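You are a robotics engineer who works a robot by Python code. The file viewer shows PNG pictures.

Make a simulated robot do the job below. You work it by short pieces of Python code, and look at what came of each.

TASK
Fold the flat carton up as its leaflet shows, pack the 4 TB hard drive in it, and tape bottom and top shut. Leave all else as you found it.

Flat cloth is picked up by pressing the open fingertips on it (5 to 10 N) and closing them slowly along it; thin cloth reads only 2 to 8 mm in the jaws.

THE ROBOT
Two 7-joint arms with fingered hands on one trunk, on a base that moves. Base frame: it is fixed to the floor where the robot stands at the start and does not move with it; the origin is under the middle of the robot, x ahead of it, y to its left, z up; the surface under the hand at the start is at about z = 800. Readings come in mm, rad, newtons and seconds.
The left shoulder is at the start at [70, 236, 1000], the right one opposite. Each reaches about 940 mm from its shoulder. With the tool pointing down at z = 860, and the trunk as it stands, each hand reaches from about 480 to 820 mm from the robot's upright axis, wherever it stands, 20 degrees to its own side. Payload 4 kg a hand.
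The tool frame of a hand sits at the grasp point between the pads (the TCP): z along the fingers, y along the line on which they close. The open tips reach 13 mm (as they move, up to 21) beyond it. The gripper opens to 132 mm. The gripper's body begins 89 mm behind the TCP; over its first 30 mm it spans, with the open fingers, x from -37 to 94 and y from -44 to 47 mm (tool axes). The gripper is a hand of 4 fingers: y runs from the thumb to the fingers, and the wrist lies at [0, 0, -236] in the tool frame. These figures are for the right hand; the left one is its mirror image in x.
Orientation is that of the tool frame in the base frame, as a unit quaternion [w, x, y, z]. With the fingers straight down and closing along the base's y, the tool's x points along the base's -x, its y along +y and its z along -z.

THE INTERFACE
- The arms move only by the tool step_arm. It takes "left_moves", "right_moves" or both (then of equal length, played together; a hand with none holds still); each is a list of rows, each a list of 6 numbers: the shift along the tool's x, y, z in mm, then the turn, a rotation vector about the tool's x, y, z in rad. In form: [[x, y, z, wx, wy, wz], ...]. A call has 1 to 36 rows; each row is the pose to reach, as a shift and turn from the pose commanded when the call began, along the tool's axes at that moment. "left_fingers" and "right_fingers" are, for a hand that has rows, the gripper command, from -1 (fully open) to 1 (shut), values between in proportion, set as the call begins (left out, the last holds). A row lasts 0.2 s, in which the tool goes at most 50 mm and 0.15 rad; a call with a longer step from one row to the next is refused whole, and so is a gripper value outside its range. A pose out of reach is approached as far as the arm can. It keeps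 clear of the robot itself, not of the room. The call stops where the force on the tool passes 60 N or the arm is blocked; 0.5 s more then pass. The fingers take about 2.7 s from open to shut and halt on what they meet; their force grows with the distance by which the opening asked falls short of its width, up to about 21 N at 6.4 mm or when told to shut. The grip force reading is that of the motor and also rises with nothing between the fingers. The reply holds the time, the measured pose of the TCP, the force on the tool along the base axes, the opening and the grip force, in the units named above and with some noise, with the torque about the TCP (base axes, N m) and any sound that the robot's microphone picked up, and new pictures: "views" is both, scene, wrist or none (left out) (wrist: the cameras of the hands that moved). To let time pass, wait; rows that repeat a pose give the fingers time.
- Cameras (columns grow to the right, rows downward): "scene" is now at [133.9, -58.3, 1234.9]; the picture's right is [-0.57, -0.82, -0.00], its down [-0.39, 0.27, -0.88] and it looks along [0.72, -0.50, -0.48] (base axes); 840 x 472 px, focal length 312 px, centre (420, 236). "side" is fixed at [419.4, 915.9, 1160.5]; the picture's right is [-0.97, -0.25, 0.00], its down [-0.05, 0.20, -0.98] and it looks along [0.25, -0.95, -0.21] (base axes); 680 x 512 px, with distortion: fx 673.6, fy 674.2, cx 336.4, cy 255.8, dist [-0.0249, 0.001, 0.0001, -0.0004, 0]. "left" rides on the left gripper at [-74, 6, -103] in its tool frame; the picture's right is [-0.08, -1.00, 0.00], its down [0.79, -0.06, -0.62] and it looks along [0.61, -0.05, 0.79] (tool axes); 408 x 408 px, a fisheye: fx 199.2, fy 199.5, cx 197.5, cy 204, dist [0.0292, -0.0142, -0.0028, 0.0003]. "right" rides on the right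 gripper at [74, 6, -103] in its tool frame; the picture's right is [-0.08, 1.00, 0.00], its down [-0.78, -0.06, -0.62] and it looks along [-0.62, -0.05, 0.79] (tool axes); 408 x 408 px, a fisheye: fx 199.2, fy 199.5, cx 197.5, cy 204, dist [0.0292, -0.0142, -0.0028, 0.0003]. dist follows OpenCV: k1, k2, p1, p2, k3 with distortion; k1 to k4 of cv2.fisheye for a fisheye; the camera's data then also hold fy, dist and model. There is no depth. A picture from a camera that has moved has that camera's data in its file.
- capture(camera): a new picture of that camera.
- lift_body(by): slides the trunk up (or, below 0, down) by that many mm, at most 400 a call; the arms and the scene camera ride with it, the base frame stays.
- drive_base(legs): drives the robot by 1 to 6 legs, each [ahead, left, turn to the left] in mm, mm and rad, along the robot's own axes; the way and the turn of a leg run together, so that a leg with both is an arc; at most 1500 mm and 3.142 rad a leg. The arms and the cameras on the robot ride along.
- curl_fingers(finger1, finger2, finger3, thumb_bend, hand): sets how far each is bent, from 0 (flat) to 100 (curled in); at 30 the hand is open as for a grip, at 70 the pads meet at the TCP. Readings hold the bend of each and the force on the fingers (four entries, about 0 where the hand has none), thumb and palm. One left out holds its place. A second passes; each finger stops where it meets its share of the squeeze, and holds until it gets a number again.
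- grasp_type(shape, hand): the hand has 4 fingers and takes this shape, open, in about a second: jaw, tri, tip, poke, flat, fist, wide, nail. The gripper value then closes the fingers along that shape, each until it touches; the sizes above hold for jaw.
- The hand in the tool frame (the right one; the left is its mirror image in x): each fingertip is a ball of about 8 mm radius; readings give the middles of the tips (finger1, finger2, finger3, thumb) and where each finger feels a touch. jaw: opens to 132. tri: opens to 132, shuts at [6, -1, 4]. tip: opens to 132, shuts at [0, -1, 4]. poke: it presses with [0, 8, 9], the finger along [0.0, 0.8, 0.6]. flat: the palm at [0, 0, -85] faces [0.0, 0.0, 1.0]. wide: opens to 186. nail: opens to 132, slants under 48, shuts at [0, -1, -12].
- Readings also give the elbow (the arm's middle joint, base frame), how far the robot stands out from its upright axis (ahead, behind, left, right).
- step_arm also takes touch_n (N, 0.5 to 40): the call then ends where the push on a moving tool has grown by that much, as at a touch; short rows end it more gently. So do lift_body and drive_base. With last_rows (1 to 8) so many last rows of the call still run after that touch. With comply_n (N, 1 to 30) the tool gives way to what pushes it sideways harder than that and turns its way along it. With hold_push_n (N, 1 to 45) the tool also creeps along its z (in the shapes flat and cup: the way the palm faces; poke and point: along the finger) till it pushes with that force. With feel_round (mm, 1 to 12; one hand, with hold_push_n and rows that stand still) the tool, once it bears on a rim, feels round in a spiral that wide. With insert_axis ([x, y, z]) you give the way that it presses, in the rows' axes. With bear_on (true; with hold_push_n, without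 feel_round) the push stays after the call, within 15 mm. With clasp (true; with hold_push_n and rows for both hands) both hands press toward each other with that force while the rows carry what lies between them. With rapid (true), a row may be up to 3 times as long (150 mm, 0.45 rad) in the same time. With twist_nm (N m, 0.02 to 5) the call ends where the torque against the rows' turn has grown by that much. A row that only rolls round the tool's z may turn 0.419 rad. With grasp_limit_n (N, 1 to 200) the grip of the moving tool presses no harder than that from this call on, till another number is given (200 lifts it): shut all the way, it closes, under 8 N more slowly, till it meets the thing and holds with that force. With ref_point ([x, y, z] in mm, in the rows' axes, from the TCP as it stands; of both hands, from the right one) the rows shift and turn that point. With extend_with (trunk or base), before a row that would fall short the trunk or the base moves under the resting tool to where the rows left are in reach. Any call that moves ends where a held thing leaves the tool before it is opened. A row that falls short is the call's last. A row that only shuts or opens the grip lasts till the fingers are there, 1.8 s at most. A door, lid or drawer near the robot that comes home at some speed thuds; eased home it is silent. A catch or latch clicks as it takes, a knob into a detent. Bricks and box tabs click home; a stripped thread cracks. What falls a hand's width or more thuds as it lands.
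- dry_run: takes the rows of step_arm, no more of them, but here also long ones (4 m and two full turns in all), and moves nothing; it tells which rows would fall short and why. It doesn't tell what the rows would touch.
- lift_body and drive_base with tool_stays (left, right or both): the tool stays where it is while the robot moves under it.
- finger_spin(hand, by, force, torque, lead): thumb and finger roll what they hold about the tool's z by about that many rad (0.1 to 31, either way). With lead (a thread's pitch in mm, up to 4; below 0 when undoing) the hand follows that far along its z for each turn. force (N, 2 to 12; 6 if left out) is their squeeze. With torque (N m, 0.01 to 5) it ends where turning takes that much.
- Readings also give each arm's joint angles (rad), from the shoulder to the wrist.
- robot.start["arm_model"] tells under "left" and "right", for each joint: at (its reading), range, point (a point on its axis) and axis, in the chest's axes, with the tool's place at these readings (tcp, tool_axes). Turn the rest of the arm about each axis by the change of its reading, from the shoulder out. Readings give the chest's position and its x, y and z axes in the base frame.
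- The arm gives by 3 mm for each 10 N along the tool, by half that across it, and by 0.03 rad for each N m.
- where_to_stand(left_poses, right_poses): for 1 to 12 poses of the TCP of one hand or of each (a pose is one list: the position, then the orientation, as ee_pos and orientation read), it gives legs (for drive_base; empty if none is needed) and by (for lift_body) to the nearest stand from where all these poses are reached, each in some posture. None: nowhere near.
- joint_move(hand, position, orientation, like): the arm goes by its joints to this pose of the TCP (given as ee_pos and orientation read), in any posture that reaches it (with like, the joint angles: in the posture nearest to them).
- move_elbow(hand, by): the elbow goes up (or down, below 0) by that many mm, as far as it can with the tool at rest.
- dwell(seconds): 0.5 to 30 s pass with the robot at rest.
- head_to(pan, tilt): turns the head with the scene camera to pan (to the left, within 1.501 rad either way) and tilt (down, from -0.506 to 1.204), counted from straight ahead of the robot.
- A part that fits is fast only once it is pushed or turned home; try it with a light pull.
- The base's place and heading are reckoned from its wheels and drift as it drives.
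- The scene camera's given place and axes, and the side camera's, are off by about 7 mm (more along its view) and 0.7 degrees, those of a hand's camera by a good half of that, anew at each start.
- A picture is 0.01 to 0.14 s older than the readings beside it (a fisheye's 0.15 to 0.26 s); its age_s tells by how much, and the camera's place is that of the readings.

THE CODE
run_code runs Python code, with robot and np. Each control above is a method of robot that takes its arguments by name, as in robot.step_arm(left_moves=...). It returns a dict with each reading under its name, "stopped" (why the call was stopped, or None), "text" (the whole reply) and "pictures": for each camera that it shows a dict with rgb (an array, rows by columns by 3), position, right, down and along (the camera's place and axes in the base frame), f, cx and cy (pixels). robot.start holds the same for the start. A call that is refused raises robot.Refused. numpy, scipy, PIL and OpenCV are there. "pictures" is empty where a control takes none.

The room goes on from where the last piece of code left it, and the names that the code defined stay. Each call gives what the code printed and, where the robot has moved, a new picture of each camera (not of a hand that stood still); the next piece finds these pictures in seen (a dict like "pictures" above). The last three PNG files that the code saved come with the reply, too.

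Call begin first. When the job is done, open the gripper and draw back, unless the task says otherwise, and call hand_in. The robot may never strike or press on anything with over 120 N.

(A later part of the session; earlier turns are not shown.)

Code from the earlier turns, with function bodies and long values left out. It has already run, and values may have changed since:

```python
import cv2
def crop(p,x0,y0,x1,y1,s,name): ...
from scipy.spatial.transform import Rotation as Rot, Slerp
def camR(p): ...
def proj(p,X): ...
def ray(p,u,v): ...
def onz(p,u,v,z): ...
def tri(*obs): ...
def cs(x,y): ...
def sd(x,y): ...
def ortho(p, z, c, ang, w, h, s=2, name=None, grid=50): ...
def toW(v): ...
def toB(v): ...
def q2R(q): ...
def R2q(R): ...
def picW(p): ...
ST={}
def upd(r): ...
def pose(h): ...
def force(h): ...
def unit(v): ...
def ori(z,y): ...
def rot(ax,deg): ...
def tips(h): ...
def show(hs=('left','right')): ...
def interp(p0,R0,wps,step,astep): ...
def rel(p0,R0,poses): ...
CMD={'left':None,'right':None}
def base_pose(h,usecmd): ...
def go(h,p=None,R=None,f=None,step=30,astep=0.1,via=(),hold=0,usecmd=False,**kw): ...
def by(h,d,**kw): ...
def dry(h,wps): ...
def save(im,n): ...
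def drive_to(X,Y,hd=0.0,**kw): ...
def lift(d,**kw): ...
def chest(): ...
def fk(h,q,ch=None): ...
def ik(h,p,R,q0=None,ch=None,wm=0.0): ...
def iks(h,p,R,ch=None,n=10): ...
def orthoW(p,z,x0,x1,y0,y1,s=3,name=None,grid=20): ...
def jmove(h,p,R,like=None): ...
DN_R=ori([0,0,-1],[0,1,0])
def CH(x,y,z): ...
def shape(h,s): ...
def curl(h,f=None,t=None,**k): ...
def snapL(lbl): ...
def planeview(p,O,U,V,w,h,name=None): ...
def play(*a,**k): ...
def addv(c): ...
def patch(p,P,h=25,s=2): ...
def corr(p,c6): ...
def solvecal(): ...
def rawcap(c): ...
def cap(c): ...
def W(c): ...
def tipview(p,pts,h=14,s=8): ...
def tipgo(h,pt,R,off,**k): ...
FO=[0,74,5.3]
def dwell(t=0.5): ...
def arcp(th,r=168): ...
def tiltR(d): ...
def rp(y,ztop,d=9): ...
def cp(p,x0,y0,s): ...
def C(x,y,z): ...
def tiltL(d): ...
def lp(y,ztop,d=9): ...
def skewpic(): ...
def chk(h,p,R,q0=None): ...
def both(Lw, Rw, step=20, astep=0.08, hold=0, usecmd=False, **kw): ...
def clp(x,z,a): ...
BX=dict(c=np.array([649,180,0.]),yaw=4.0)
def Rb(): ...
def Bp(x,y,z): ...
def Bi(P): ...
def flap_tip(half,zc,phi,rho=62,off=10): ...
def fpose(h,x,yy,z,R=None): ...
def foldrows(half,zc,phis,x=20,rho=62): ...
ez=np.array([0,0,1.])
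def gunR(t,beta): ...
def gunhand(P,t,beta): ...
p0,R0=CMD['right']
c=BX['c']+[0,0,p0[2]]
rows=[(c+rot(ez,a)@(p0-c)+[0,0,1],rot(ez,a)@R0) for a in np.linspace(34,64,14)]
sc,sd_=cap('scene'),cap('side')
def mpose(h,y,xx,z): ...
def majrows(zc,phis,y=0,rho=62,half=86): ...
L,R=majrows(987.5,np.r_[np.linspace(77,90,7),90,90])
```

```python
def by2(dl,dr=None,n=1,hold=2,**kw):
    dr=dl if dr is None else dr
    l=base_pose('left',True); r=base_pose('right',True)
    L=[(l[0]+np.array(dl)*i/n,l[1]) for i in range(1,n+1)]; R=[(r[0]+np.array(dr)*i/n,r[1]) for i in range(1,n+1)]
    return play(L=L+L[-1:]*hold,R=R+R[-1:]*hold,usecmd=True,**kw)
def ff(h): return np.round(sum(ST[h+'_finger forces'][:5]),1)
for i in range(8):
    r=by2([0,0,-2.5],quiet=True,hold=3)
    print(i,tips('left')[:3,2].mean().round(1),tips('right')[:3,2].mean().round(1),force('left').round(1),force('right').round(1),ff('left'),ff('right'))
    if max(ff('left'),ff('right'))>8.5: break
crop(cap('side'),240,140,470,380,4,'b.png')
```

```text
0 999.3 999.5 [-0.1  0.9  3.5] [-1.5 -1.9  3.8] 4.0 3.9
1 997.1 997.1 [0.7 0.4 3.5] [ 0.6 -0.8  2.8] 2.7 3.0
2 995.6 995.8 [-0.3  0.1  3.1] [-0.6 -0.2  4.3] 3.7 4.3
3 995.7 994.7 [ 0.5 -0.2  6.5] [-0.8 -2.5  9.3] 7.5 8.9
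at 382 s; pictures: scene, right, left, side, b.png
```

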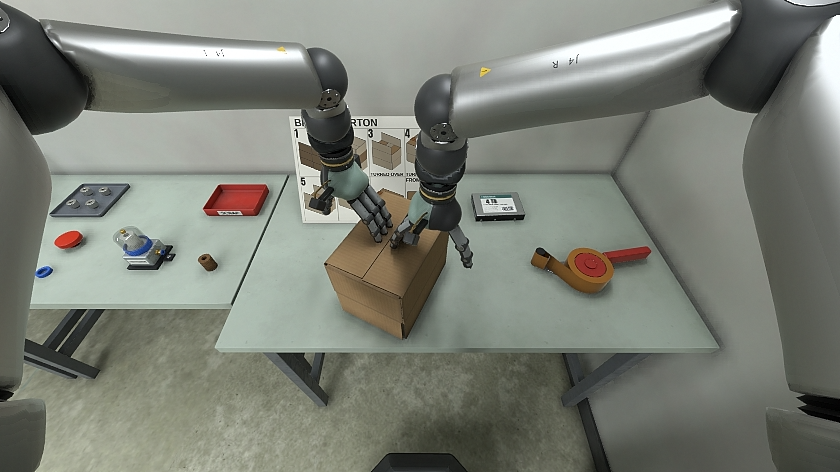

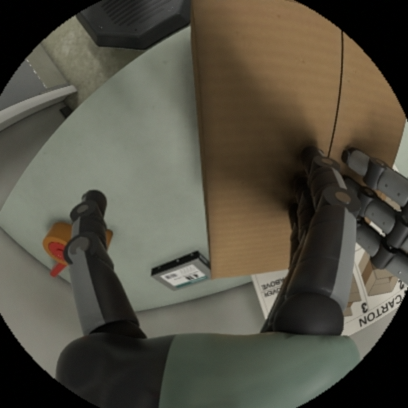

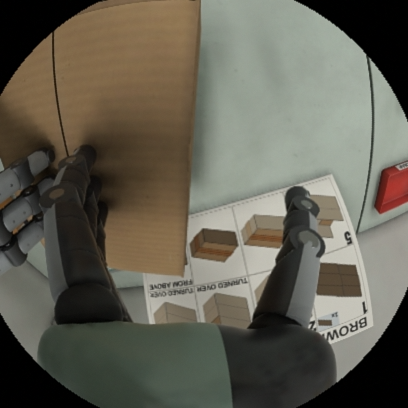

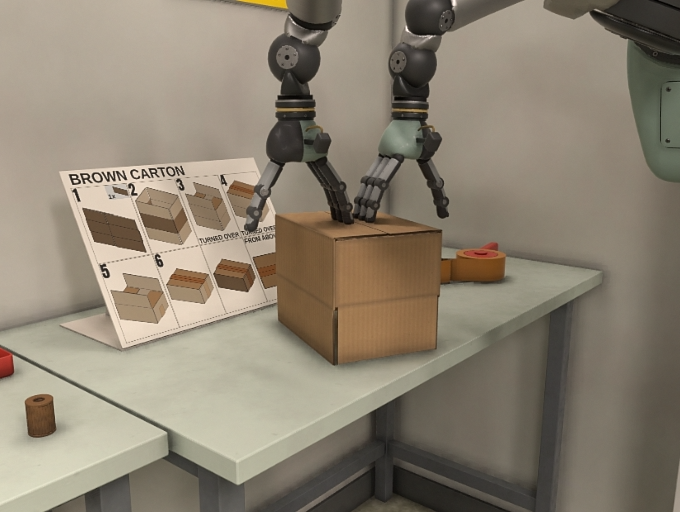

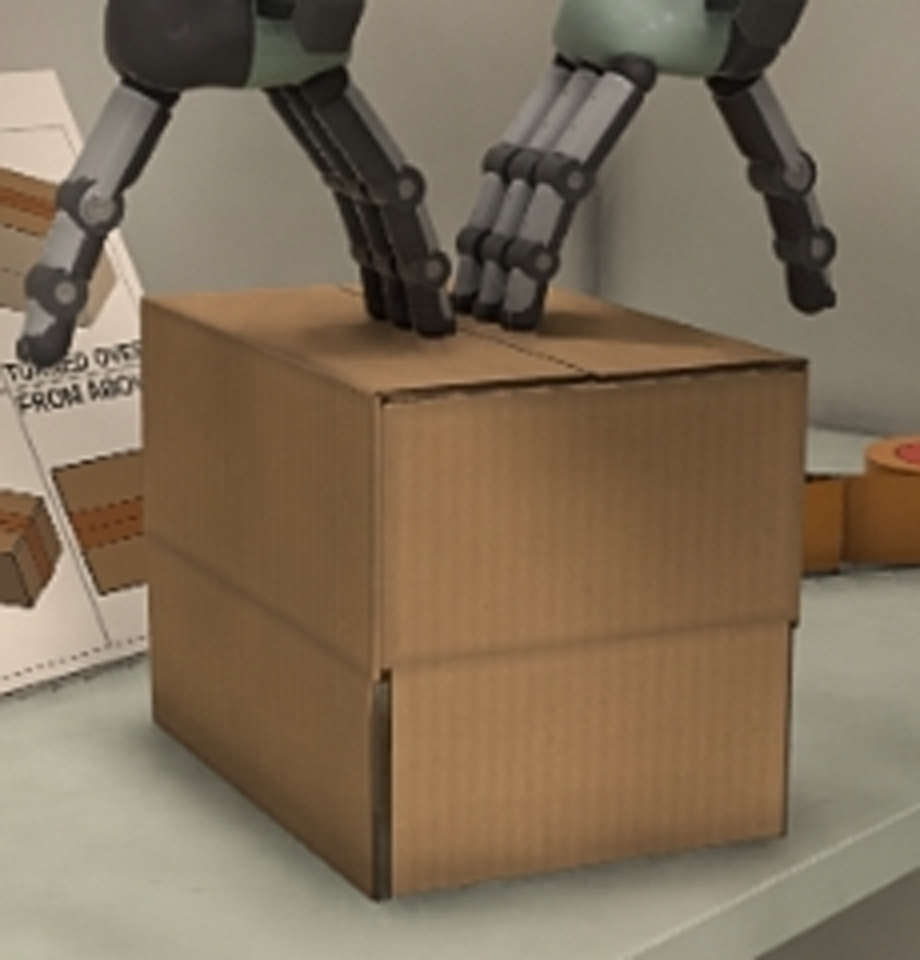

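```python
by2([0,0,1.5],quiet=True)
dwell(20); show()
sc=cap('scene'); orthoW(sc,989,490,810,20,340,3,'c.png');
L,R=majrows(987.5,np.r_[np.linspace(88,30,16)]); play(L=L,R=R,usecmd=True,quiet=True)
both([mpose('left',0,130,1100)],[mpose('right',0,130,1100)],step=20,hold=3,quiet=True)
crop(cap('side'),240,140,470,380,4,'b.png')
```

```text
L p [693.2 264.2 997.8] z [-0.   -0.02 -1.  ] y [-0.43 -0.9   0.02] F [-0.6  0.2  6. ] gap 132.1 ff [2.2, 1.8, 1.3, 0.0, 0.0, 0.1] elb [ 474.  449. 1390.] q [ 1.98  0.35 -2.15  1.46 -1.16  0.43  0.65]
R p [613.9  96.2 996.9] z [ 0.01  0.03 -1.  ] y [0.42 0.91 0.03] F [-0.3 -0.6  5.5] gap 130.7 ff [1.6, 1.7, 2.0, 0.0, 0.0, 0.0] elb [ 481. -152. 1408.] q [ 2.01  0.2  -2.06  1.7  -1.1   0.36  1.92]
at 408 s; pictures: scene, right, left, side, c.png, b.png
```

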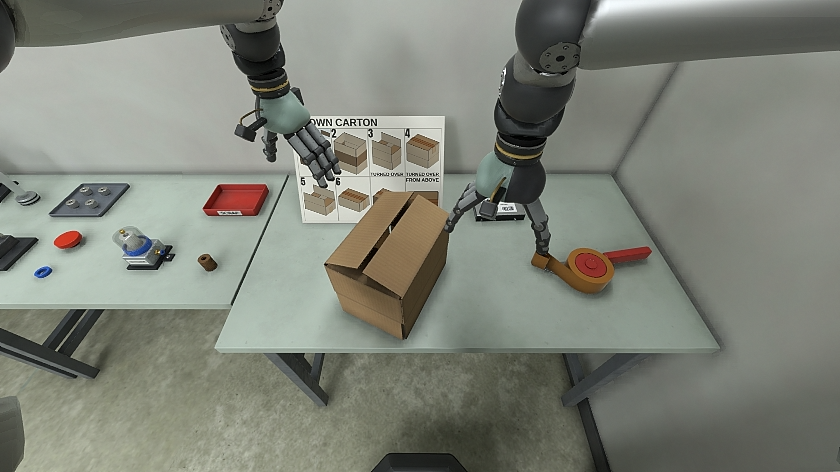

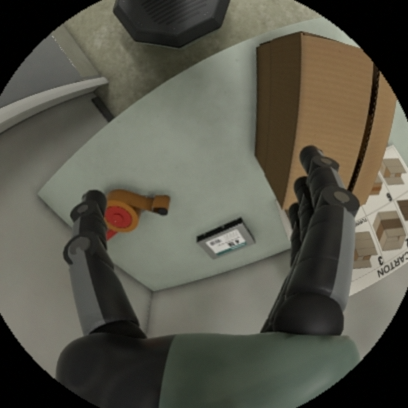

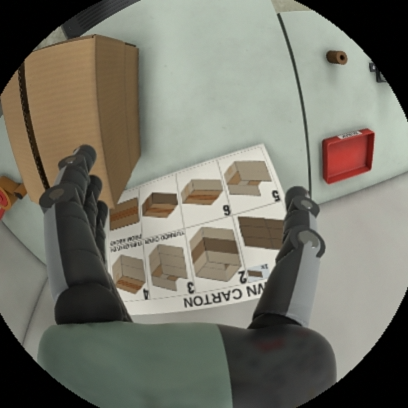

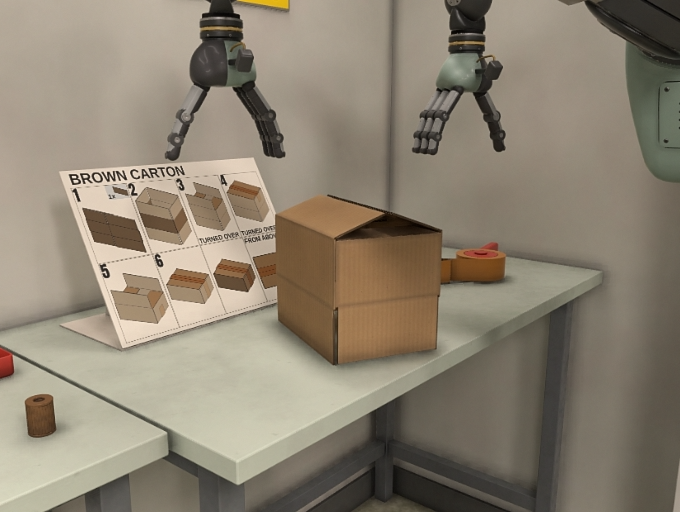

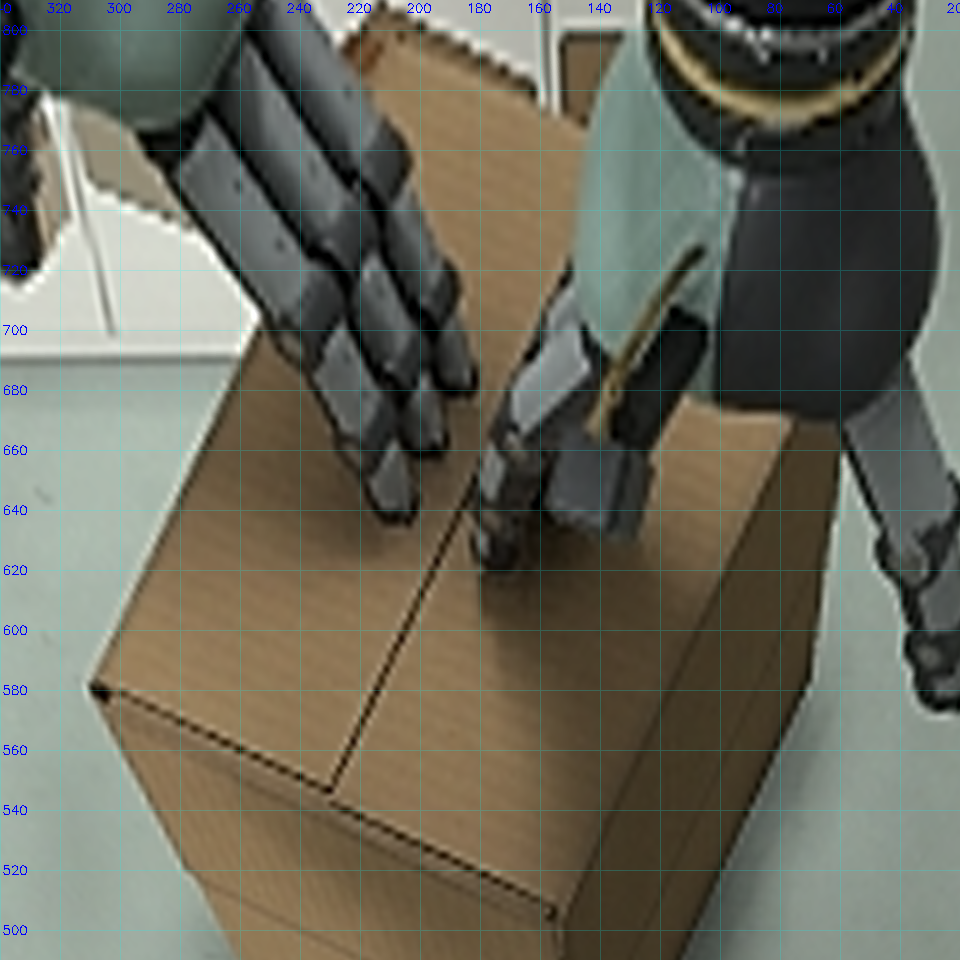

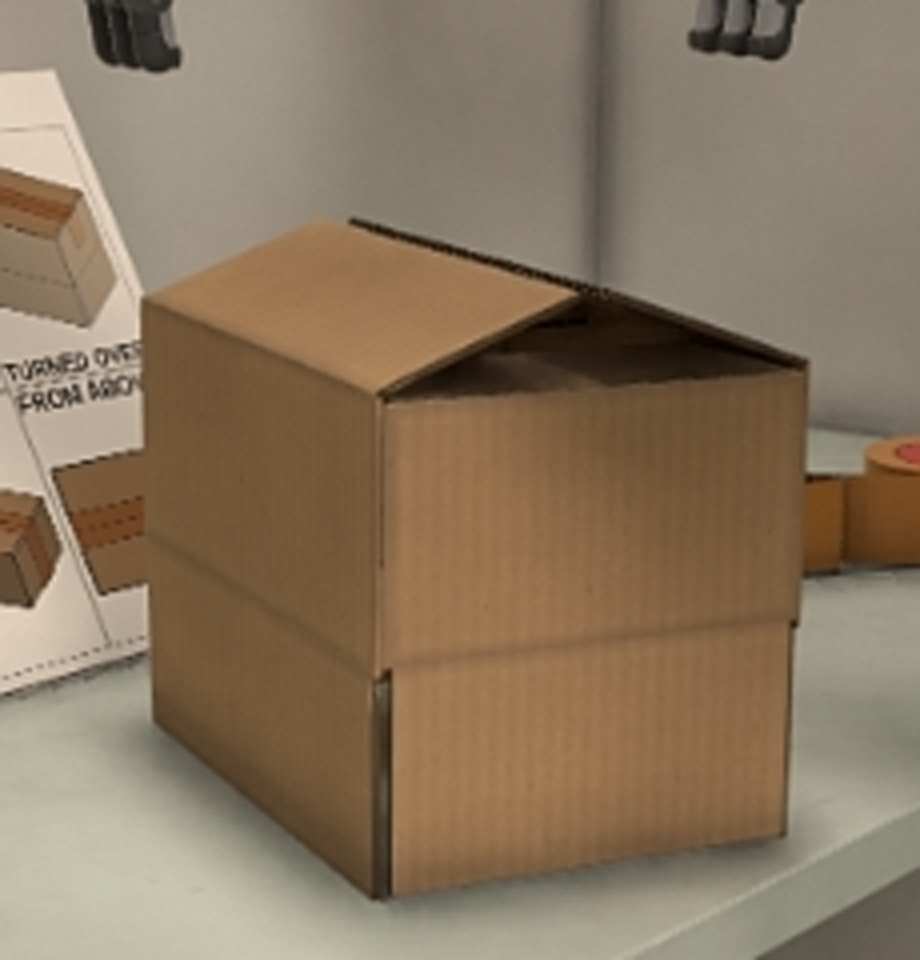

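```python
Rg=ori([0,0,-1],[-1,0,0])
go('right',[640,-200,1080],DN_R,astep=0.13,quiet=True)
go('right',[678,-301,960],Rg,astep=0.13,hold=2,quiet=True)
g1=cap('right')
go('right',[678,-301,890],Rg,step=20,hold=3)
g2=cap('right')
orthoW(g1,858,600,760,-490,-160,4,'a.png',grid=20); orthoW(g2,858,600,760,-490,-160,4,'b.png',grid=20);
```

```text
R p [ 678.2 -300.5  890.4] z [-0.   -0.01 -1.  ] y [-1. -0.  0.] F [-0.4 -0.5  0.3] gap 130.7 ff [0.0, 0.0, 0.1, 0.0, 0.1, 0.1] elb [ 412. -351. 1311.] q [ 1.79  0.82 -2.22  1.33 -1.13  0.25 -1.06]
at 416 s; pictures: scene, right, side, a.png, b.png
```

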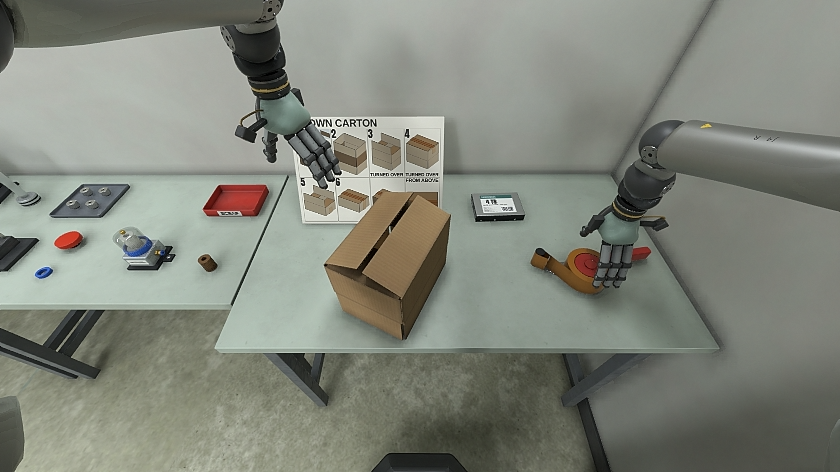

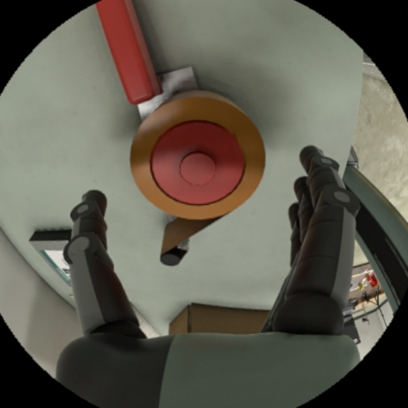

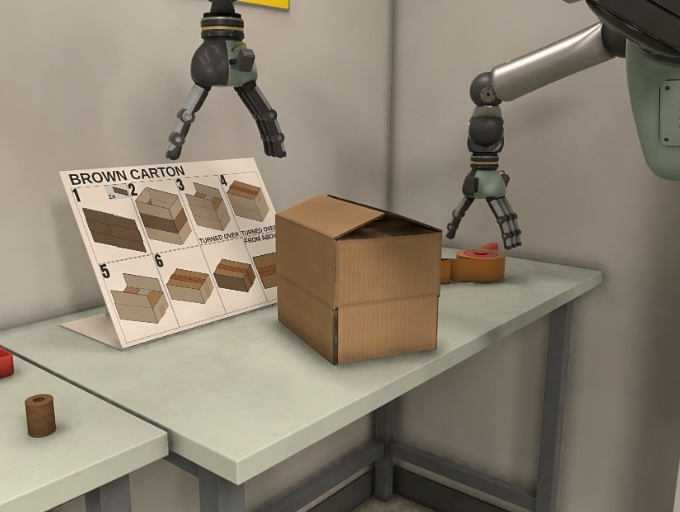

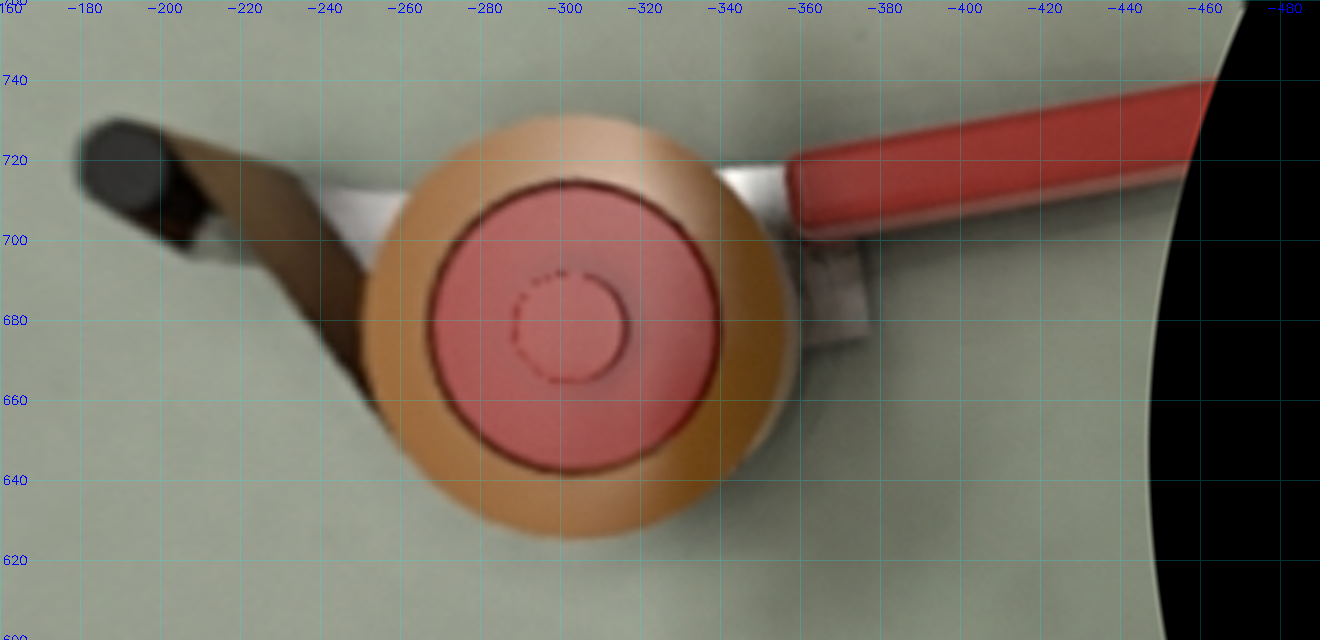

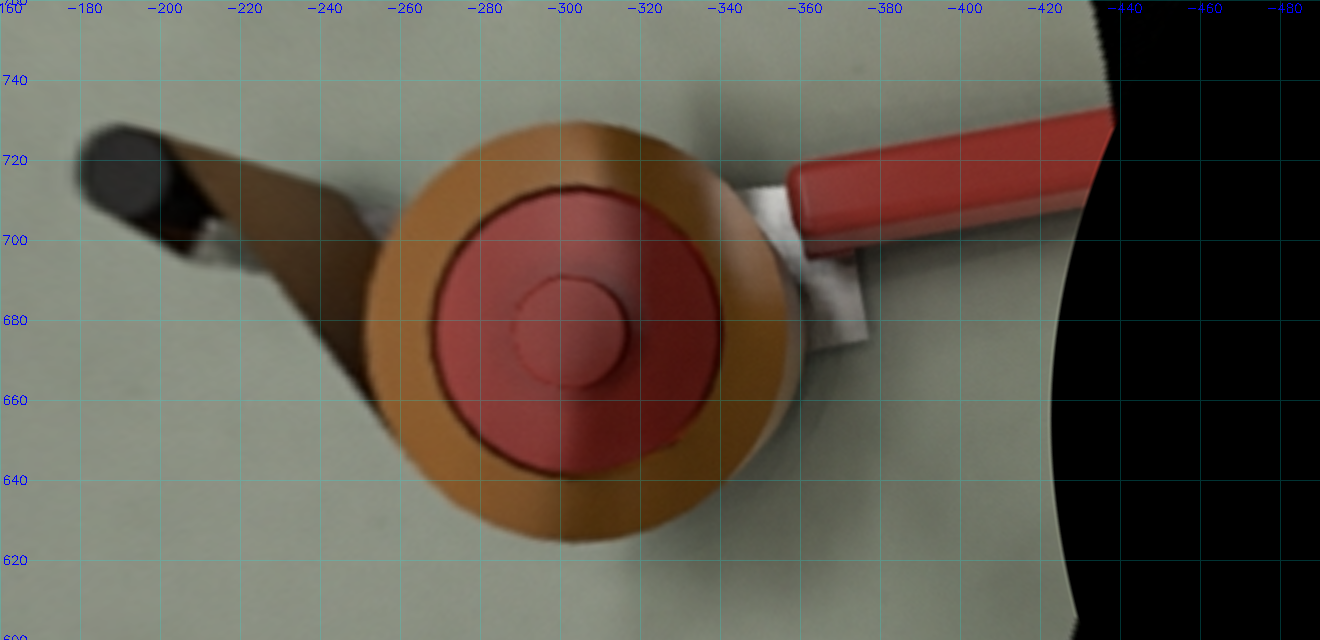

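```python
GUN0=dict(roll=np.array([677.5,-303.3,834.]),roller=np.array([718,-191.,834.]))
go('right',[676.5,-303,841],Rg,step=8,hold=1,touch_n=5,quiet=True)
by('right',[0,0,0],f=1,hold=9,usecmd=True)
print(ST['right_fingertips'],ST['right_grip_force']); print([l for l in ST['text'].split('\n') if 'touch' in l])
GRIP0=pose('right')
g3=cap('right'); orthoW(g3,859,600,760,-400,-160,4,'a.png',grid=20);
```

```text
R p [ 677.6 -303.4  840. ] z [-0. -0. -1.] y [-1. -0.  0.] F [ 1.2 -0.7 -0.7] gap 96.3 ff [7.7, 7.2, 7.4, 0.0, 22.8, 0.0] elb [ 421. -348. 1279.] q [ 1.67  0.81 -2.17  1.26 -1.08  0.21 -1.09]
[[22.7, 54.5, 4.7], [-0.2, 59.1, 4.6], [-23.2, 53.5, 4.7], [0.0, -59.4, 2.9]] 21.1
['right_touch: [[21.4, 49.9, 5.7], [-0.4, 52.7, 5.2], [-20.4, 48.4, 5.2], [1.1, -53.8, 2.9]]']
at 421 s; pictures: scene, right, side, a.png
```

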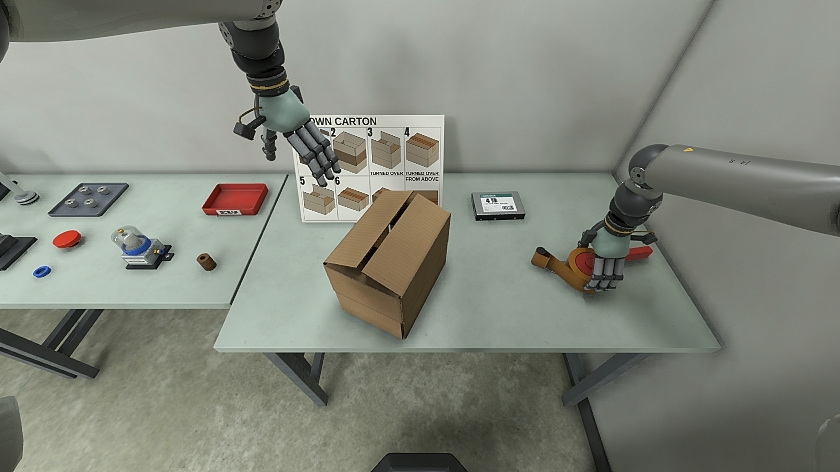

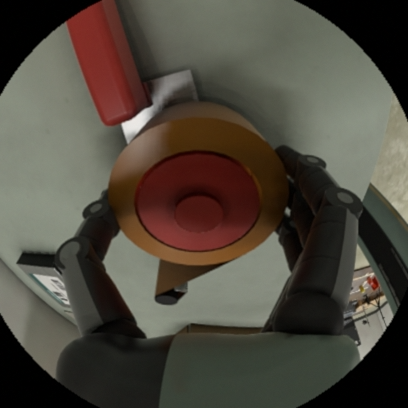

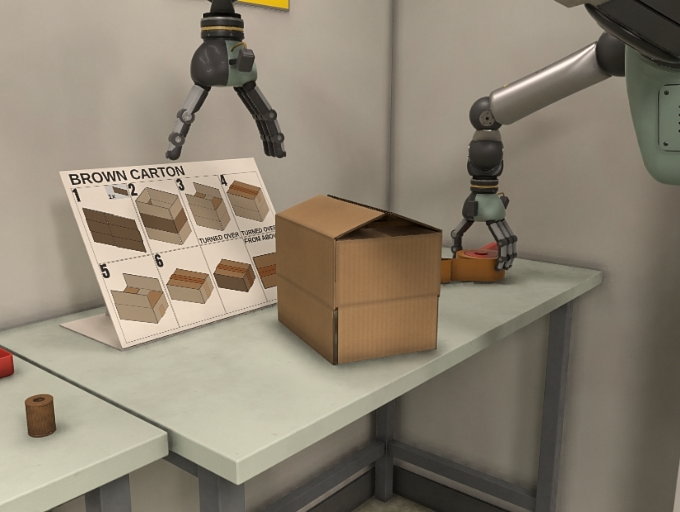

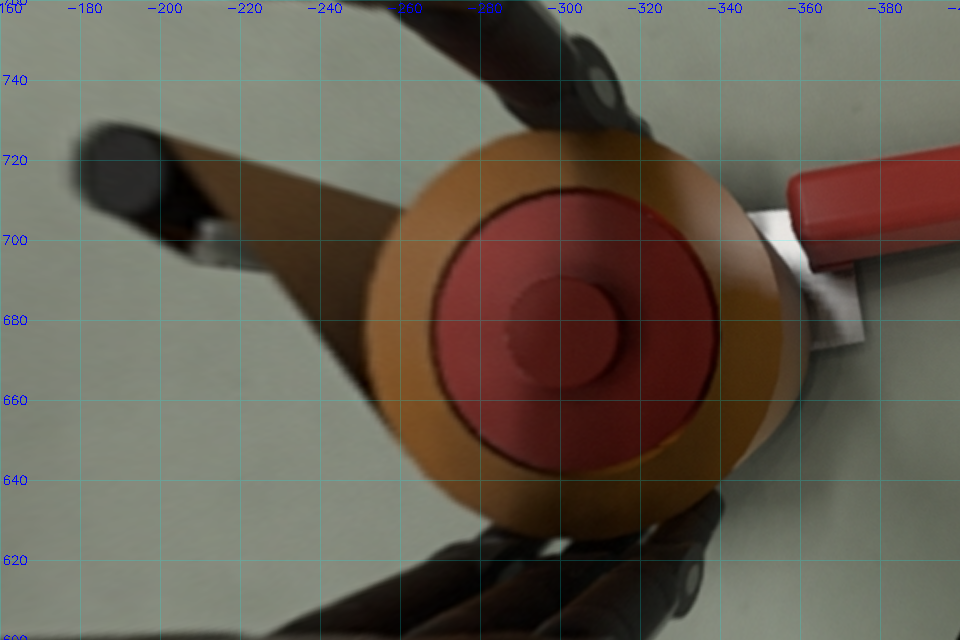

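```python
p0,R0=CMD['right']
go('right',p0,rot(ez,-10)@R0,astep=0.03,hold=2,usecmd=True); g4=cap('right')
go('right',p0,R0,astep=0.03,hold=1,usecmd=True,quiet=True)
go('right',p0+[0,0,25],R0,step=4,hold=4,usecmd=True); g5=cap('right')
print(toW(ST['right_wrist_torque']))
save(np.hstack([cv2.resize(g['rgb'],None,fx=1.3,fy=1.3) for g in(g3,g4,g5)]),'a.png')
crop(cap('side'),420,200,540,300,8,'b.png')
```

```text
R p [ 677.5 -302.9  840.1] z [-0.    0.01 -1.  ] y [-0.98  0.18  0.  ] F [-0.5  0.4 -0.3] gap 96.2 ff [8.1, 7.6, 7.8, 0.0, 22.3, 0.0] elb [ 417. -352. 1276.] q [ 1.65  0.83 -2.13  1.26 -1.1   0.2  -0.93]
R p [ 676.7 -303.3  865.5] z [-0.  0. -1.] y [-1. -0.  0.] F [-0.2  0.7 -4.1] gap 96.2 ff [7.9, 7.5, 7.6, 0.1, 21.9, 0.0] elb [ 414. -351. 1292.] q [ 1.71  0.84 -2.15  1.29 -1.14  0.22 -1.1 ]
[0.1  0.07 0.02]
at 427 s; pictures: scene, right, side, a.png, b.png
```

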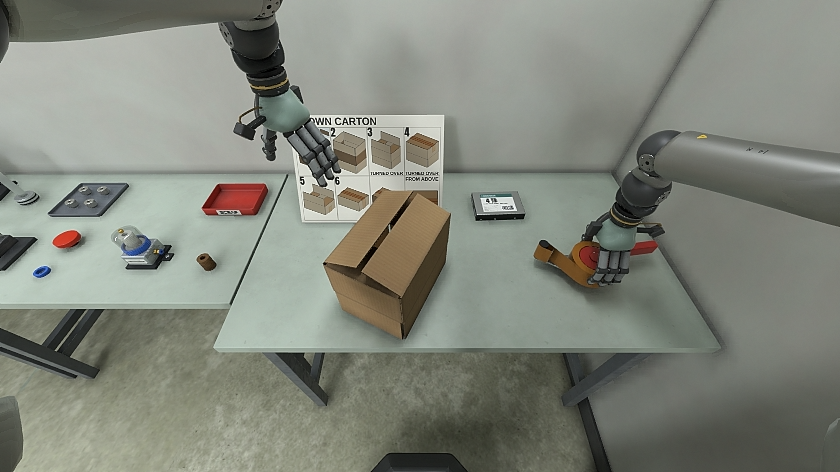

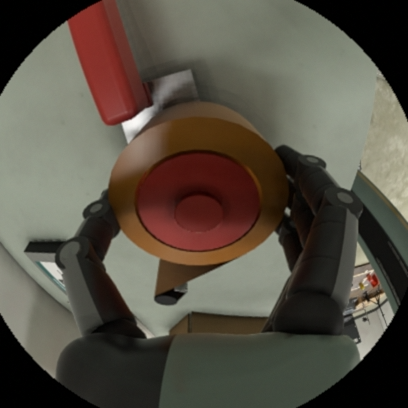

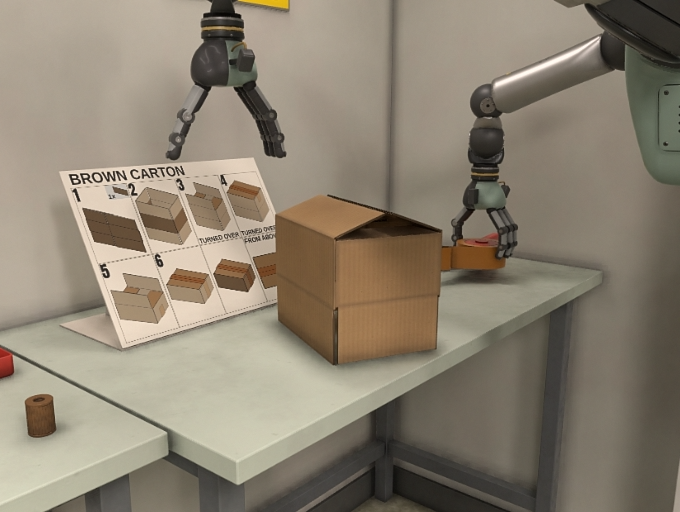

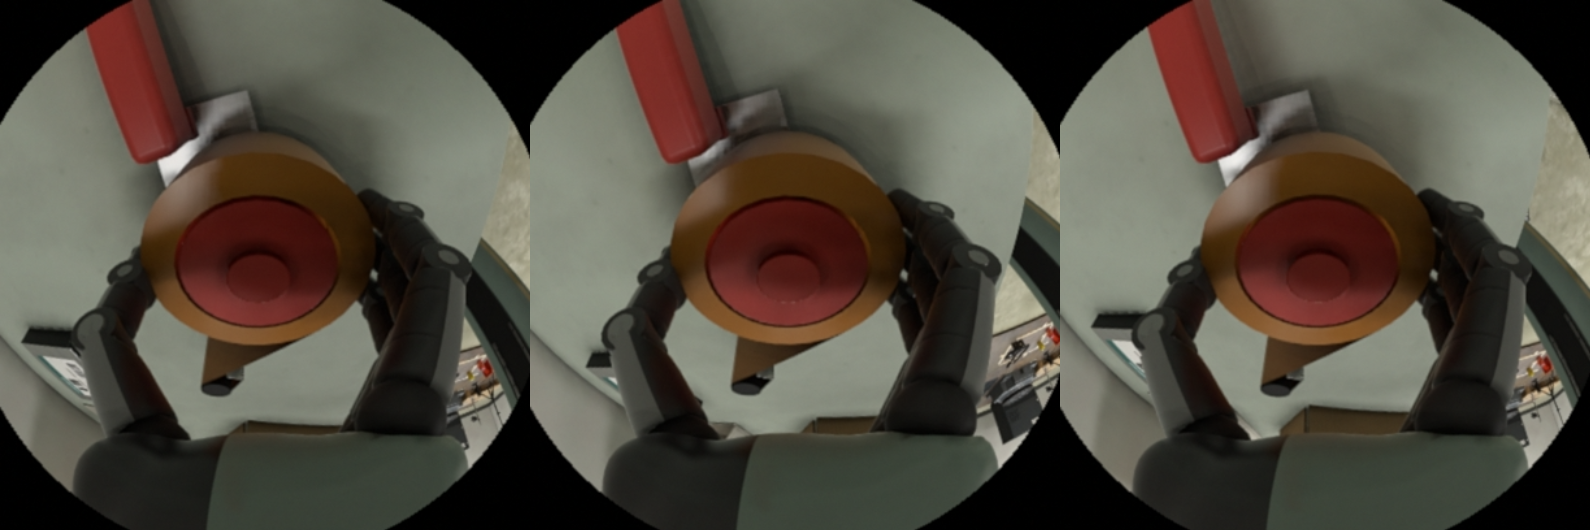

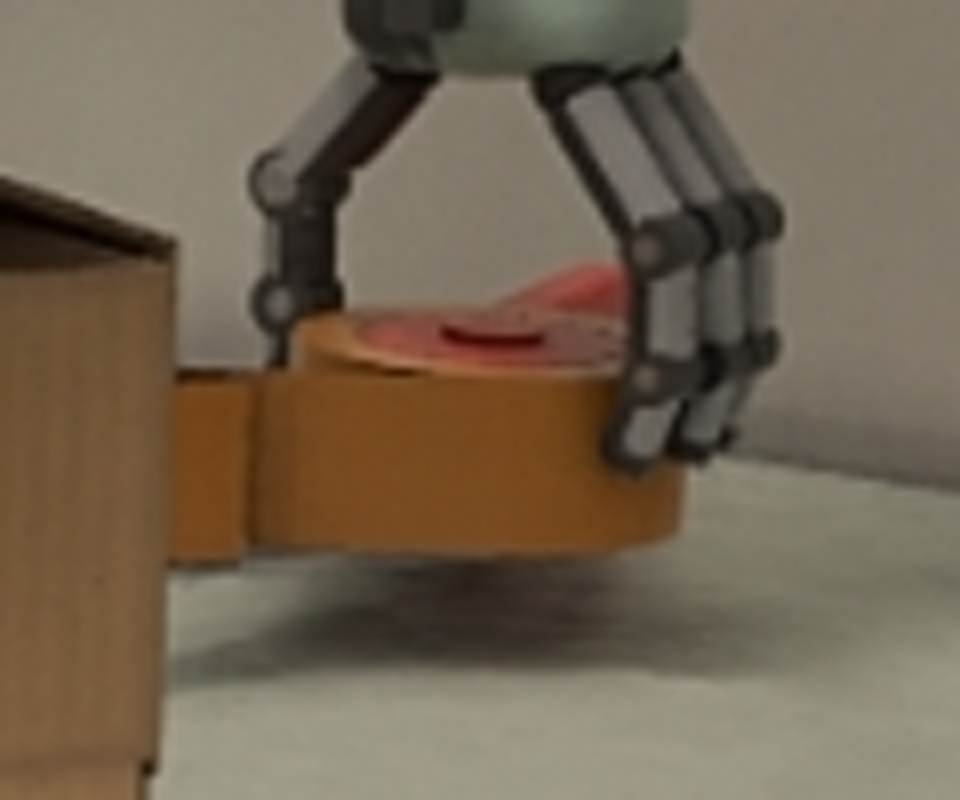

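```python
u0=unit([0.165,-0.986,0]); G0=np.array([u0,np.cross([0,0,-1],u0),[0,0,-1]]).T
GH_R=G0.T@GRIP0[1]; GH_p=G0.T@(GRIP0[0]-GUN0['roller']); print(GH_p,GH_R)
def gunpose(usecmd=False):
    p,R=base_pose('right',usecmd); G_=R@GH_R.T; return p-G_@GH_p,G_
tt=Rb()@np.array([0,1.,0]); nn=Rb()@np.array([1.,0,0])
go('left',Bp(260,40,1130),Rb()@ori([0,0,-1],[-1,0,0]),quiet=True)
go('right',[640,-220,1020],Rg,via=[([670,-290,950],None)],step=20)
go('right',[620,-60,1120],ori([0,0,-1],[0.42,0.9,0]),step=20,astep=0.08)
```

```text
[104.21  58.37  -6.  ] [[ 0.99 -0.16  0.  ]
 [ 0.16  0.99  0.01]
 [-0.   -0.    1.  ]]
R p [ 640.6 -218.7 1020.7] z [-0.  0. -1.] y [-1. -0.  0.] F [-0.3  0.5 -3.2] gap 96.1 ff [7.7, 7.1, 7.7, 0.0, 21.3, 0.1] elb [ 389. -355. 1380.] q [ 2.07  0.85 -2.13  1.67 -1.36  0.3  -0.81]
R p [ 621.7  -60.9 1119. ] z [ 0. -0. -1.] y [0.43 0.9  0.  ] F [-0.4 -0.3 -4.2] gap 95.7 ff [7.7, 6.5, 8.2, 0.0, 21.3, 0.0] elb [ 404. -261. 1476.] q [ 2.32  0.52 -2.15  1.79 -1.26  0.58  1.61]
at 438 s; pictures: scene, right, left, side
```

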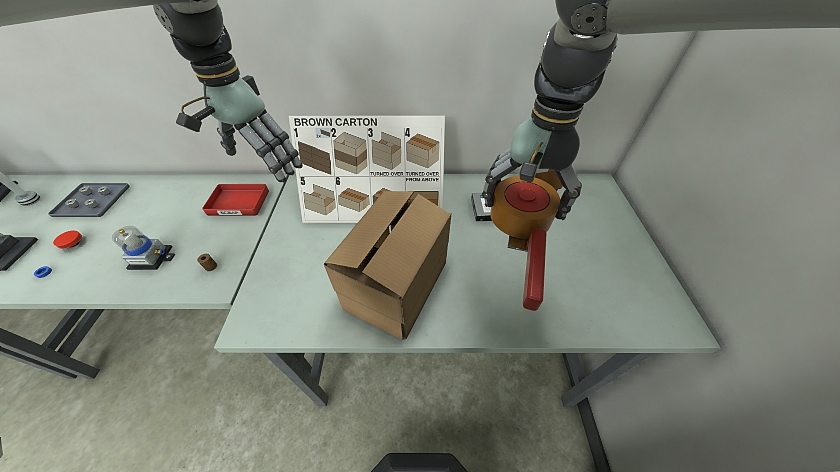

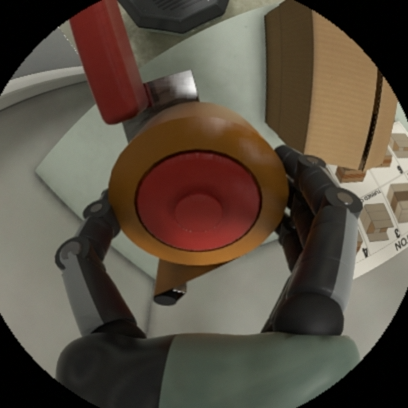

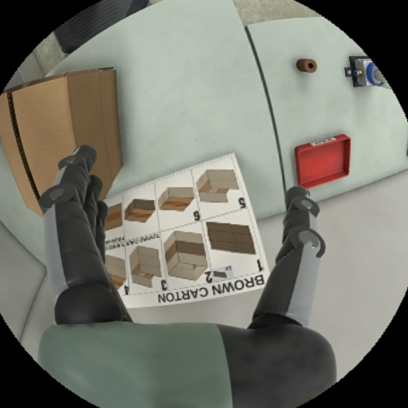

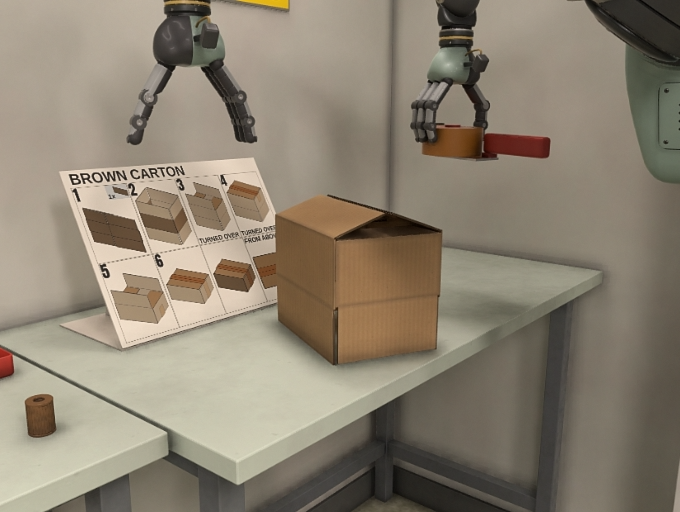

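```python
Rm=gunR(tt,80)@GH_R
Rh=Rot.from_matrix(pose('right')[1]); Rmid=Slerp([0,1],Rot.concatenate([Rh,Rot.from_matrix(Rm)]))(0.5).as_matrix()
go('right',[660,80,1150],Rmid,step=20,astep=0.06)
go('right',[670,170,1170],Rm,step=20,astep=0.06)
go('right',*gunhand(Bp(0,0,1080),tt,0),step=20,astep=0.08,hold=3)
```

```text
R p [ 658.5   80.4 1150.4] z [ 0.24  0.67 -0.7 ] y [0.45 0.57 0.69] F [ 0.  -0.8 -3.9] gap 94.9 ff [7.6, 5.9, 8.0, 0.0, 23.0, 0.0] elb [ 394. -353. 1378.] q [ 2.03  0.84 -1.87  1.96 -0.67  0.31  1.92]
R p [ 670.7  171.4 1169.3] z [ 0.42  0.91 -0.  ] y [ 0.3  -0.14  0.94] F [-0.7 -0.6 -4.3] gap 94.5 ff [7.3, 5.5, 7.7, 0.0, 23.5, 0.0] elb [ 405. -358. 1243.] q [ 1.46  0.86 -1.79  2.04  0.25 -0.02  1.71]
R p [ 703.3  148.6 1185.4] z [0.43 0.9  0.01] y [ 0.89 -0.42 -0.17] F [ 0.6 -0.1 -4.2] gap 94.4 ff [7.8, 6.5, 9.2, 0.0, 22.2, 0.1] elb [ 392. -356. 1178.] q [ 1.1   0.86 -1.25  1.95 -0.08  0.07  3.01]
at 449 s; pictures: scene, right, side
```

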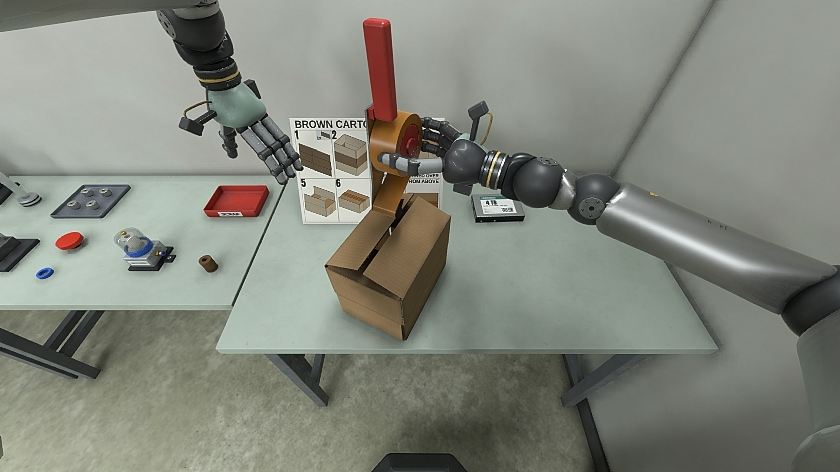

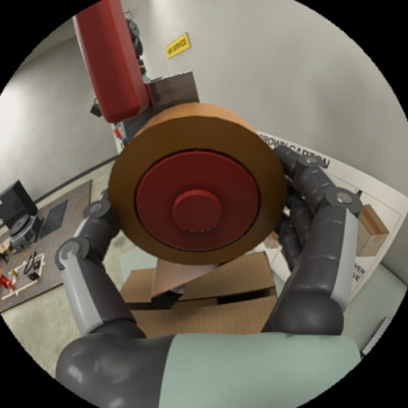

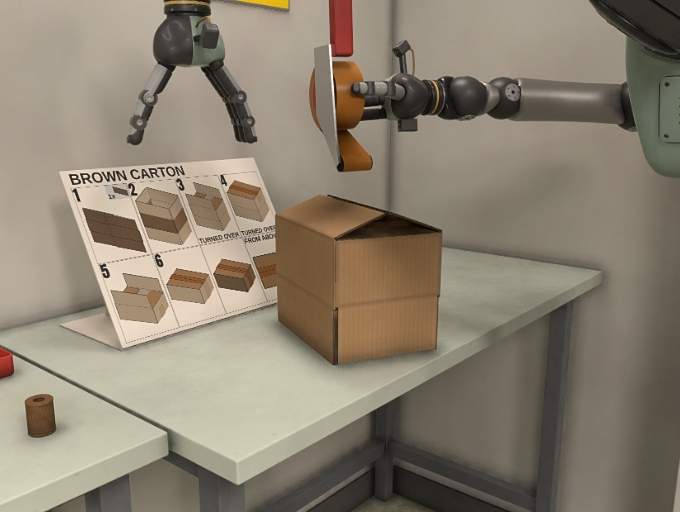

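```python
def elbow(h,d):
    r=upd(robot.move_elbow(hand=h,by=float(d))); show(h); return r
elbow('right',-130)
go('right',*gunhand(Bp(0,0,1080),tt,0),hold=2,quiet=True)
def gunlines():
    L=[]; a=np.linspace(0,2*np.pi,40)
    for n_ in(-26,26): L.append(np.c_[11.5*np.cos(a),11.5*np.sin(a),np.full(40,n_)])
    for n_ in(-24,24): L.append(np.c_[104.2+53*np.cos(a),58.4+53*np.sin(a),np.full(40,n_)])
    L.append(np.array([[11.3,26,-24],[11.3,26,24.]]))
    for n_ in(-16,16): L.append(np.array([[164,22,n_],[290,22,n_],[290,42,n_],[164,42,n_],[164,22,n_.__float__()]]))
    return L
def overlay(p,lines,box,s,name,col=(0,255,255)):
    x0,y0,x1,y1=box; im=cv2.resize(p['rgb'][y0:y1,x0:x1],None,fx=s,fy=s,interpolation=cv2.INTER_CUBIC).copy()
    for l in lines:
        l=np.array(l,float)
        if len(l)<10: l=np.concatenate([np.linspace(a,b,8) for a,b in zip(l[:-1],l[1:])])
        uv=(proj(p,l)-[x0,y0]+.5)*s-.5; cv2.polylines(im,[np.round(uv*16).astype(np.int32)],False,col,1,cv2.LINE_AA,4)
    if name: save(im,name)
    return im
def gunW():
    P,G_=gunpose(); return [P+l@G_.T for l in gunlines()]
sc,sd_=cap('scene'),cap('side')
overlay(sc,gunW(),(340,90,460,230),8,'a.png'); overlay(sd_,gunW(),(290,0,410,185),6,'b.png'); overlay(cap('right'),gunW(),(60,0,340,330),3,'c.png');
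```

```text
R p [ 703.2  149.  1185.5] z [0.43 0.9  0.01] y [ 0.89 -0.43 -0.16] F [ 0.8  0.6 -4.2] gap 94.4 ff [7.9, 6.4, 9.0, 0.0, 22.0, 0.1] elb [ 361. -281. 1050.] q [ 0.63  0.55 -0.49  1.93 -0.67 -0.01  2.74]
at 451 s; pictures: scene, side, a.png, b.png, c.png
```

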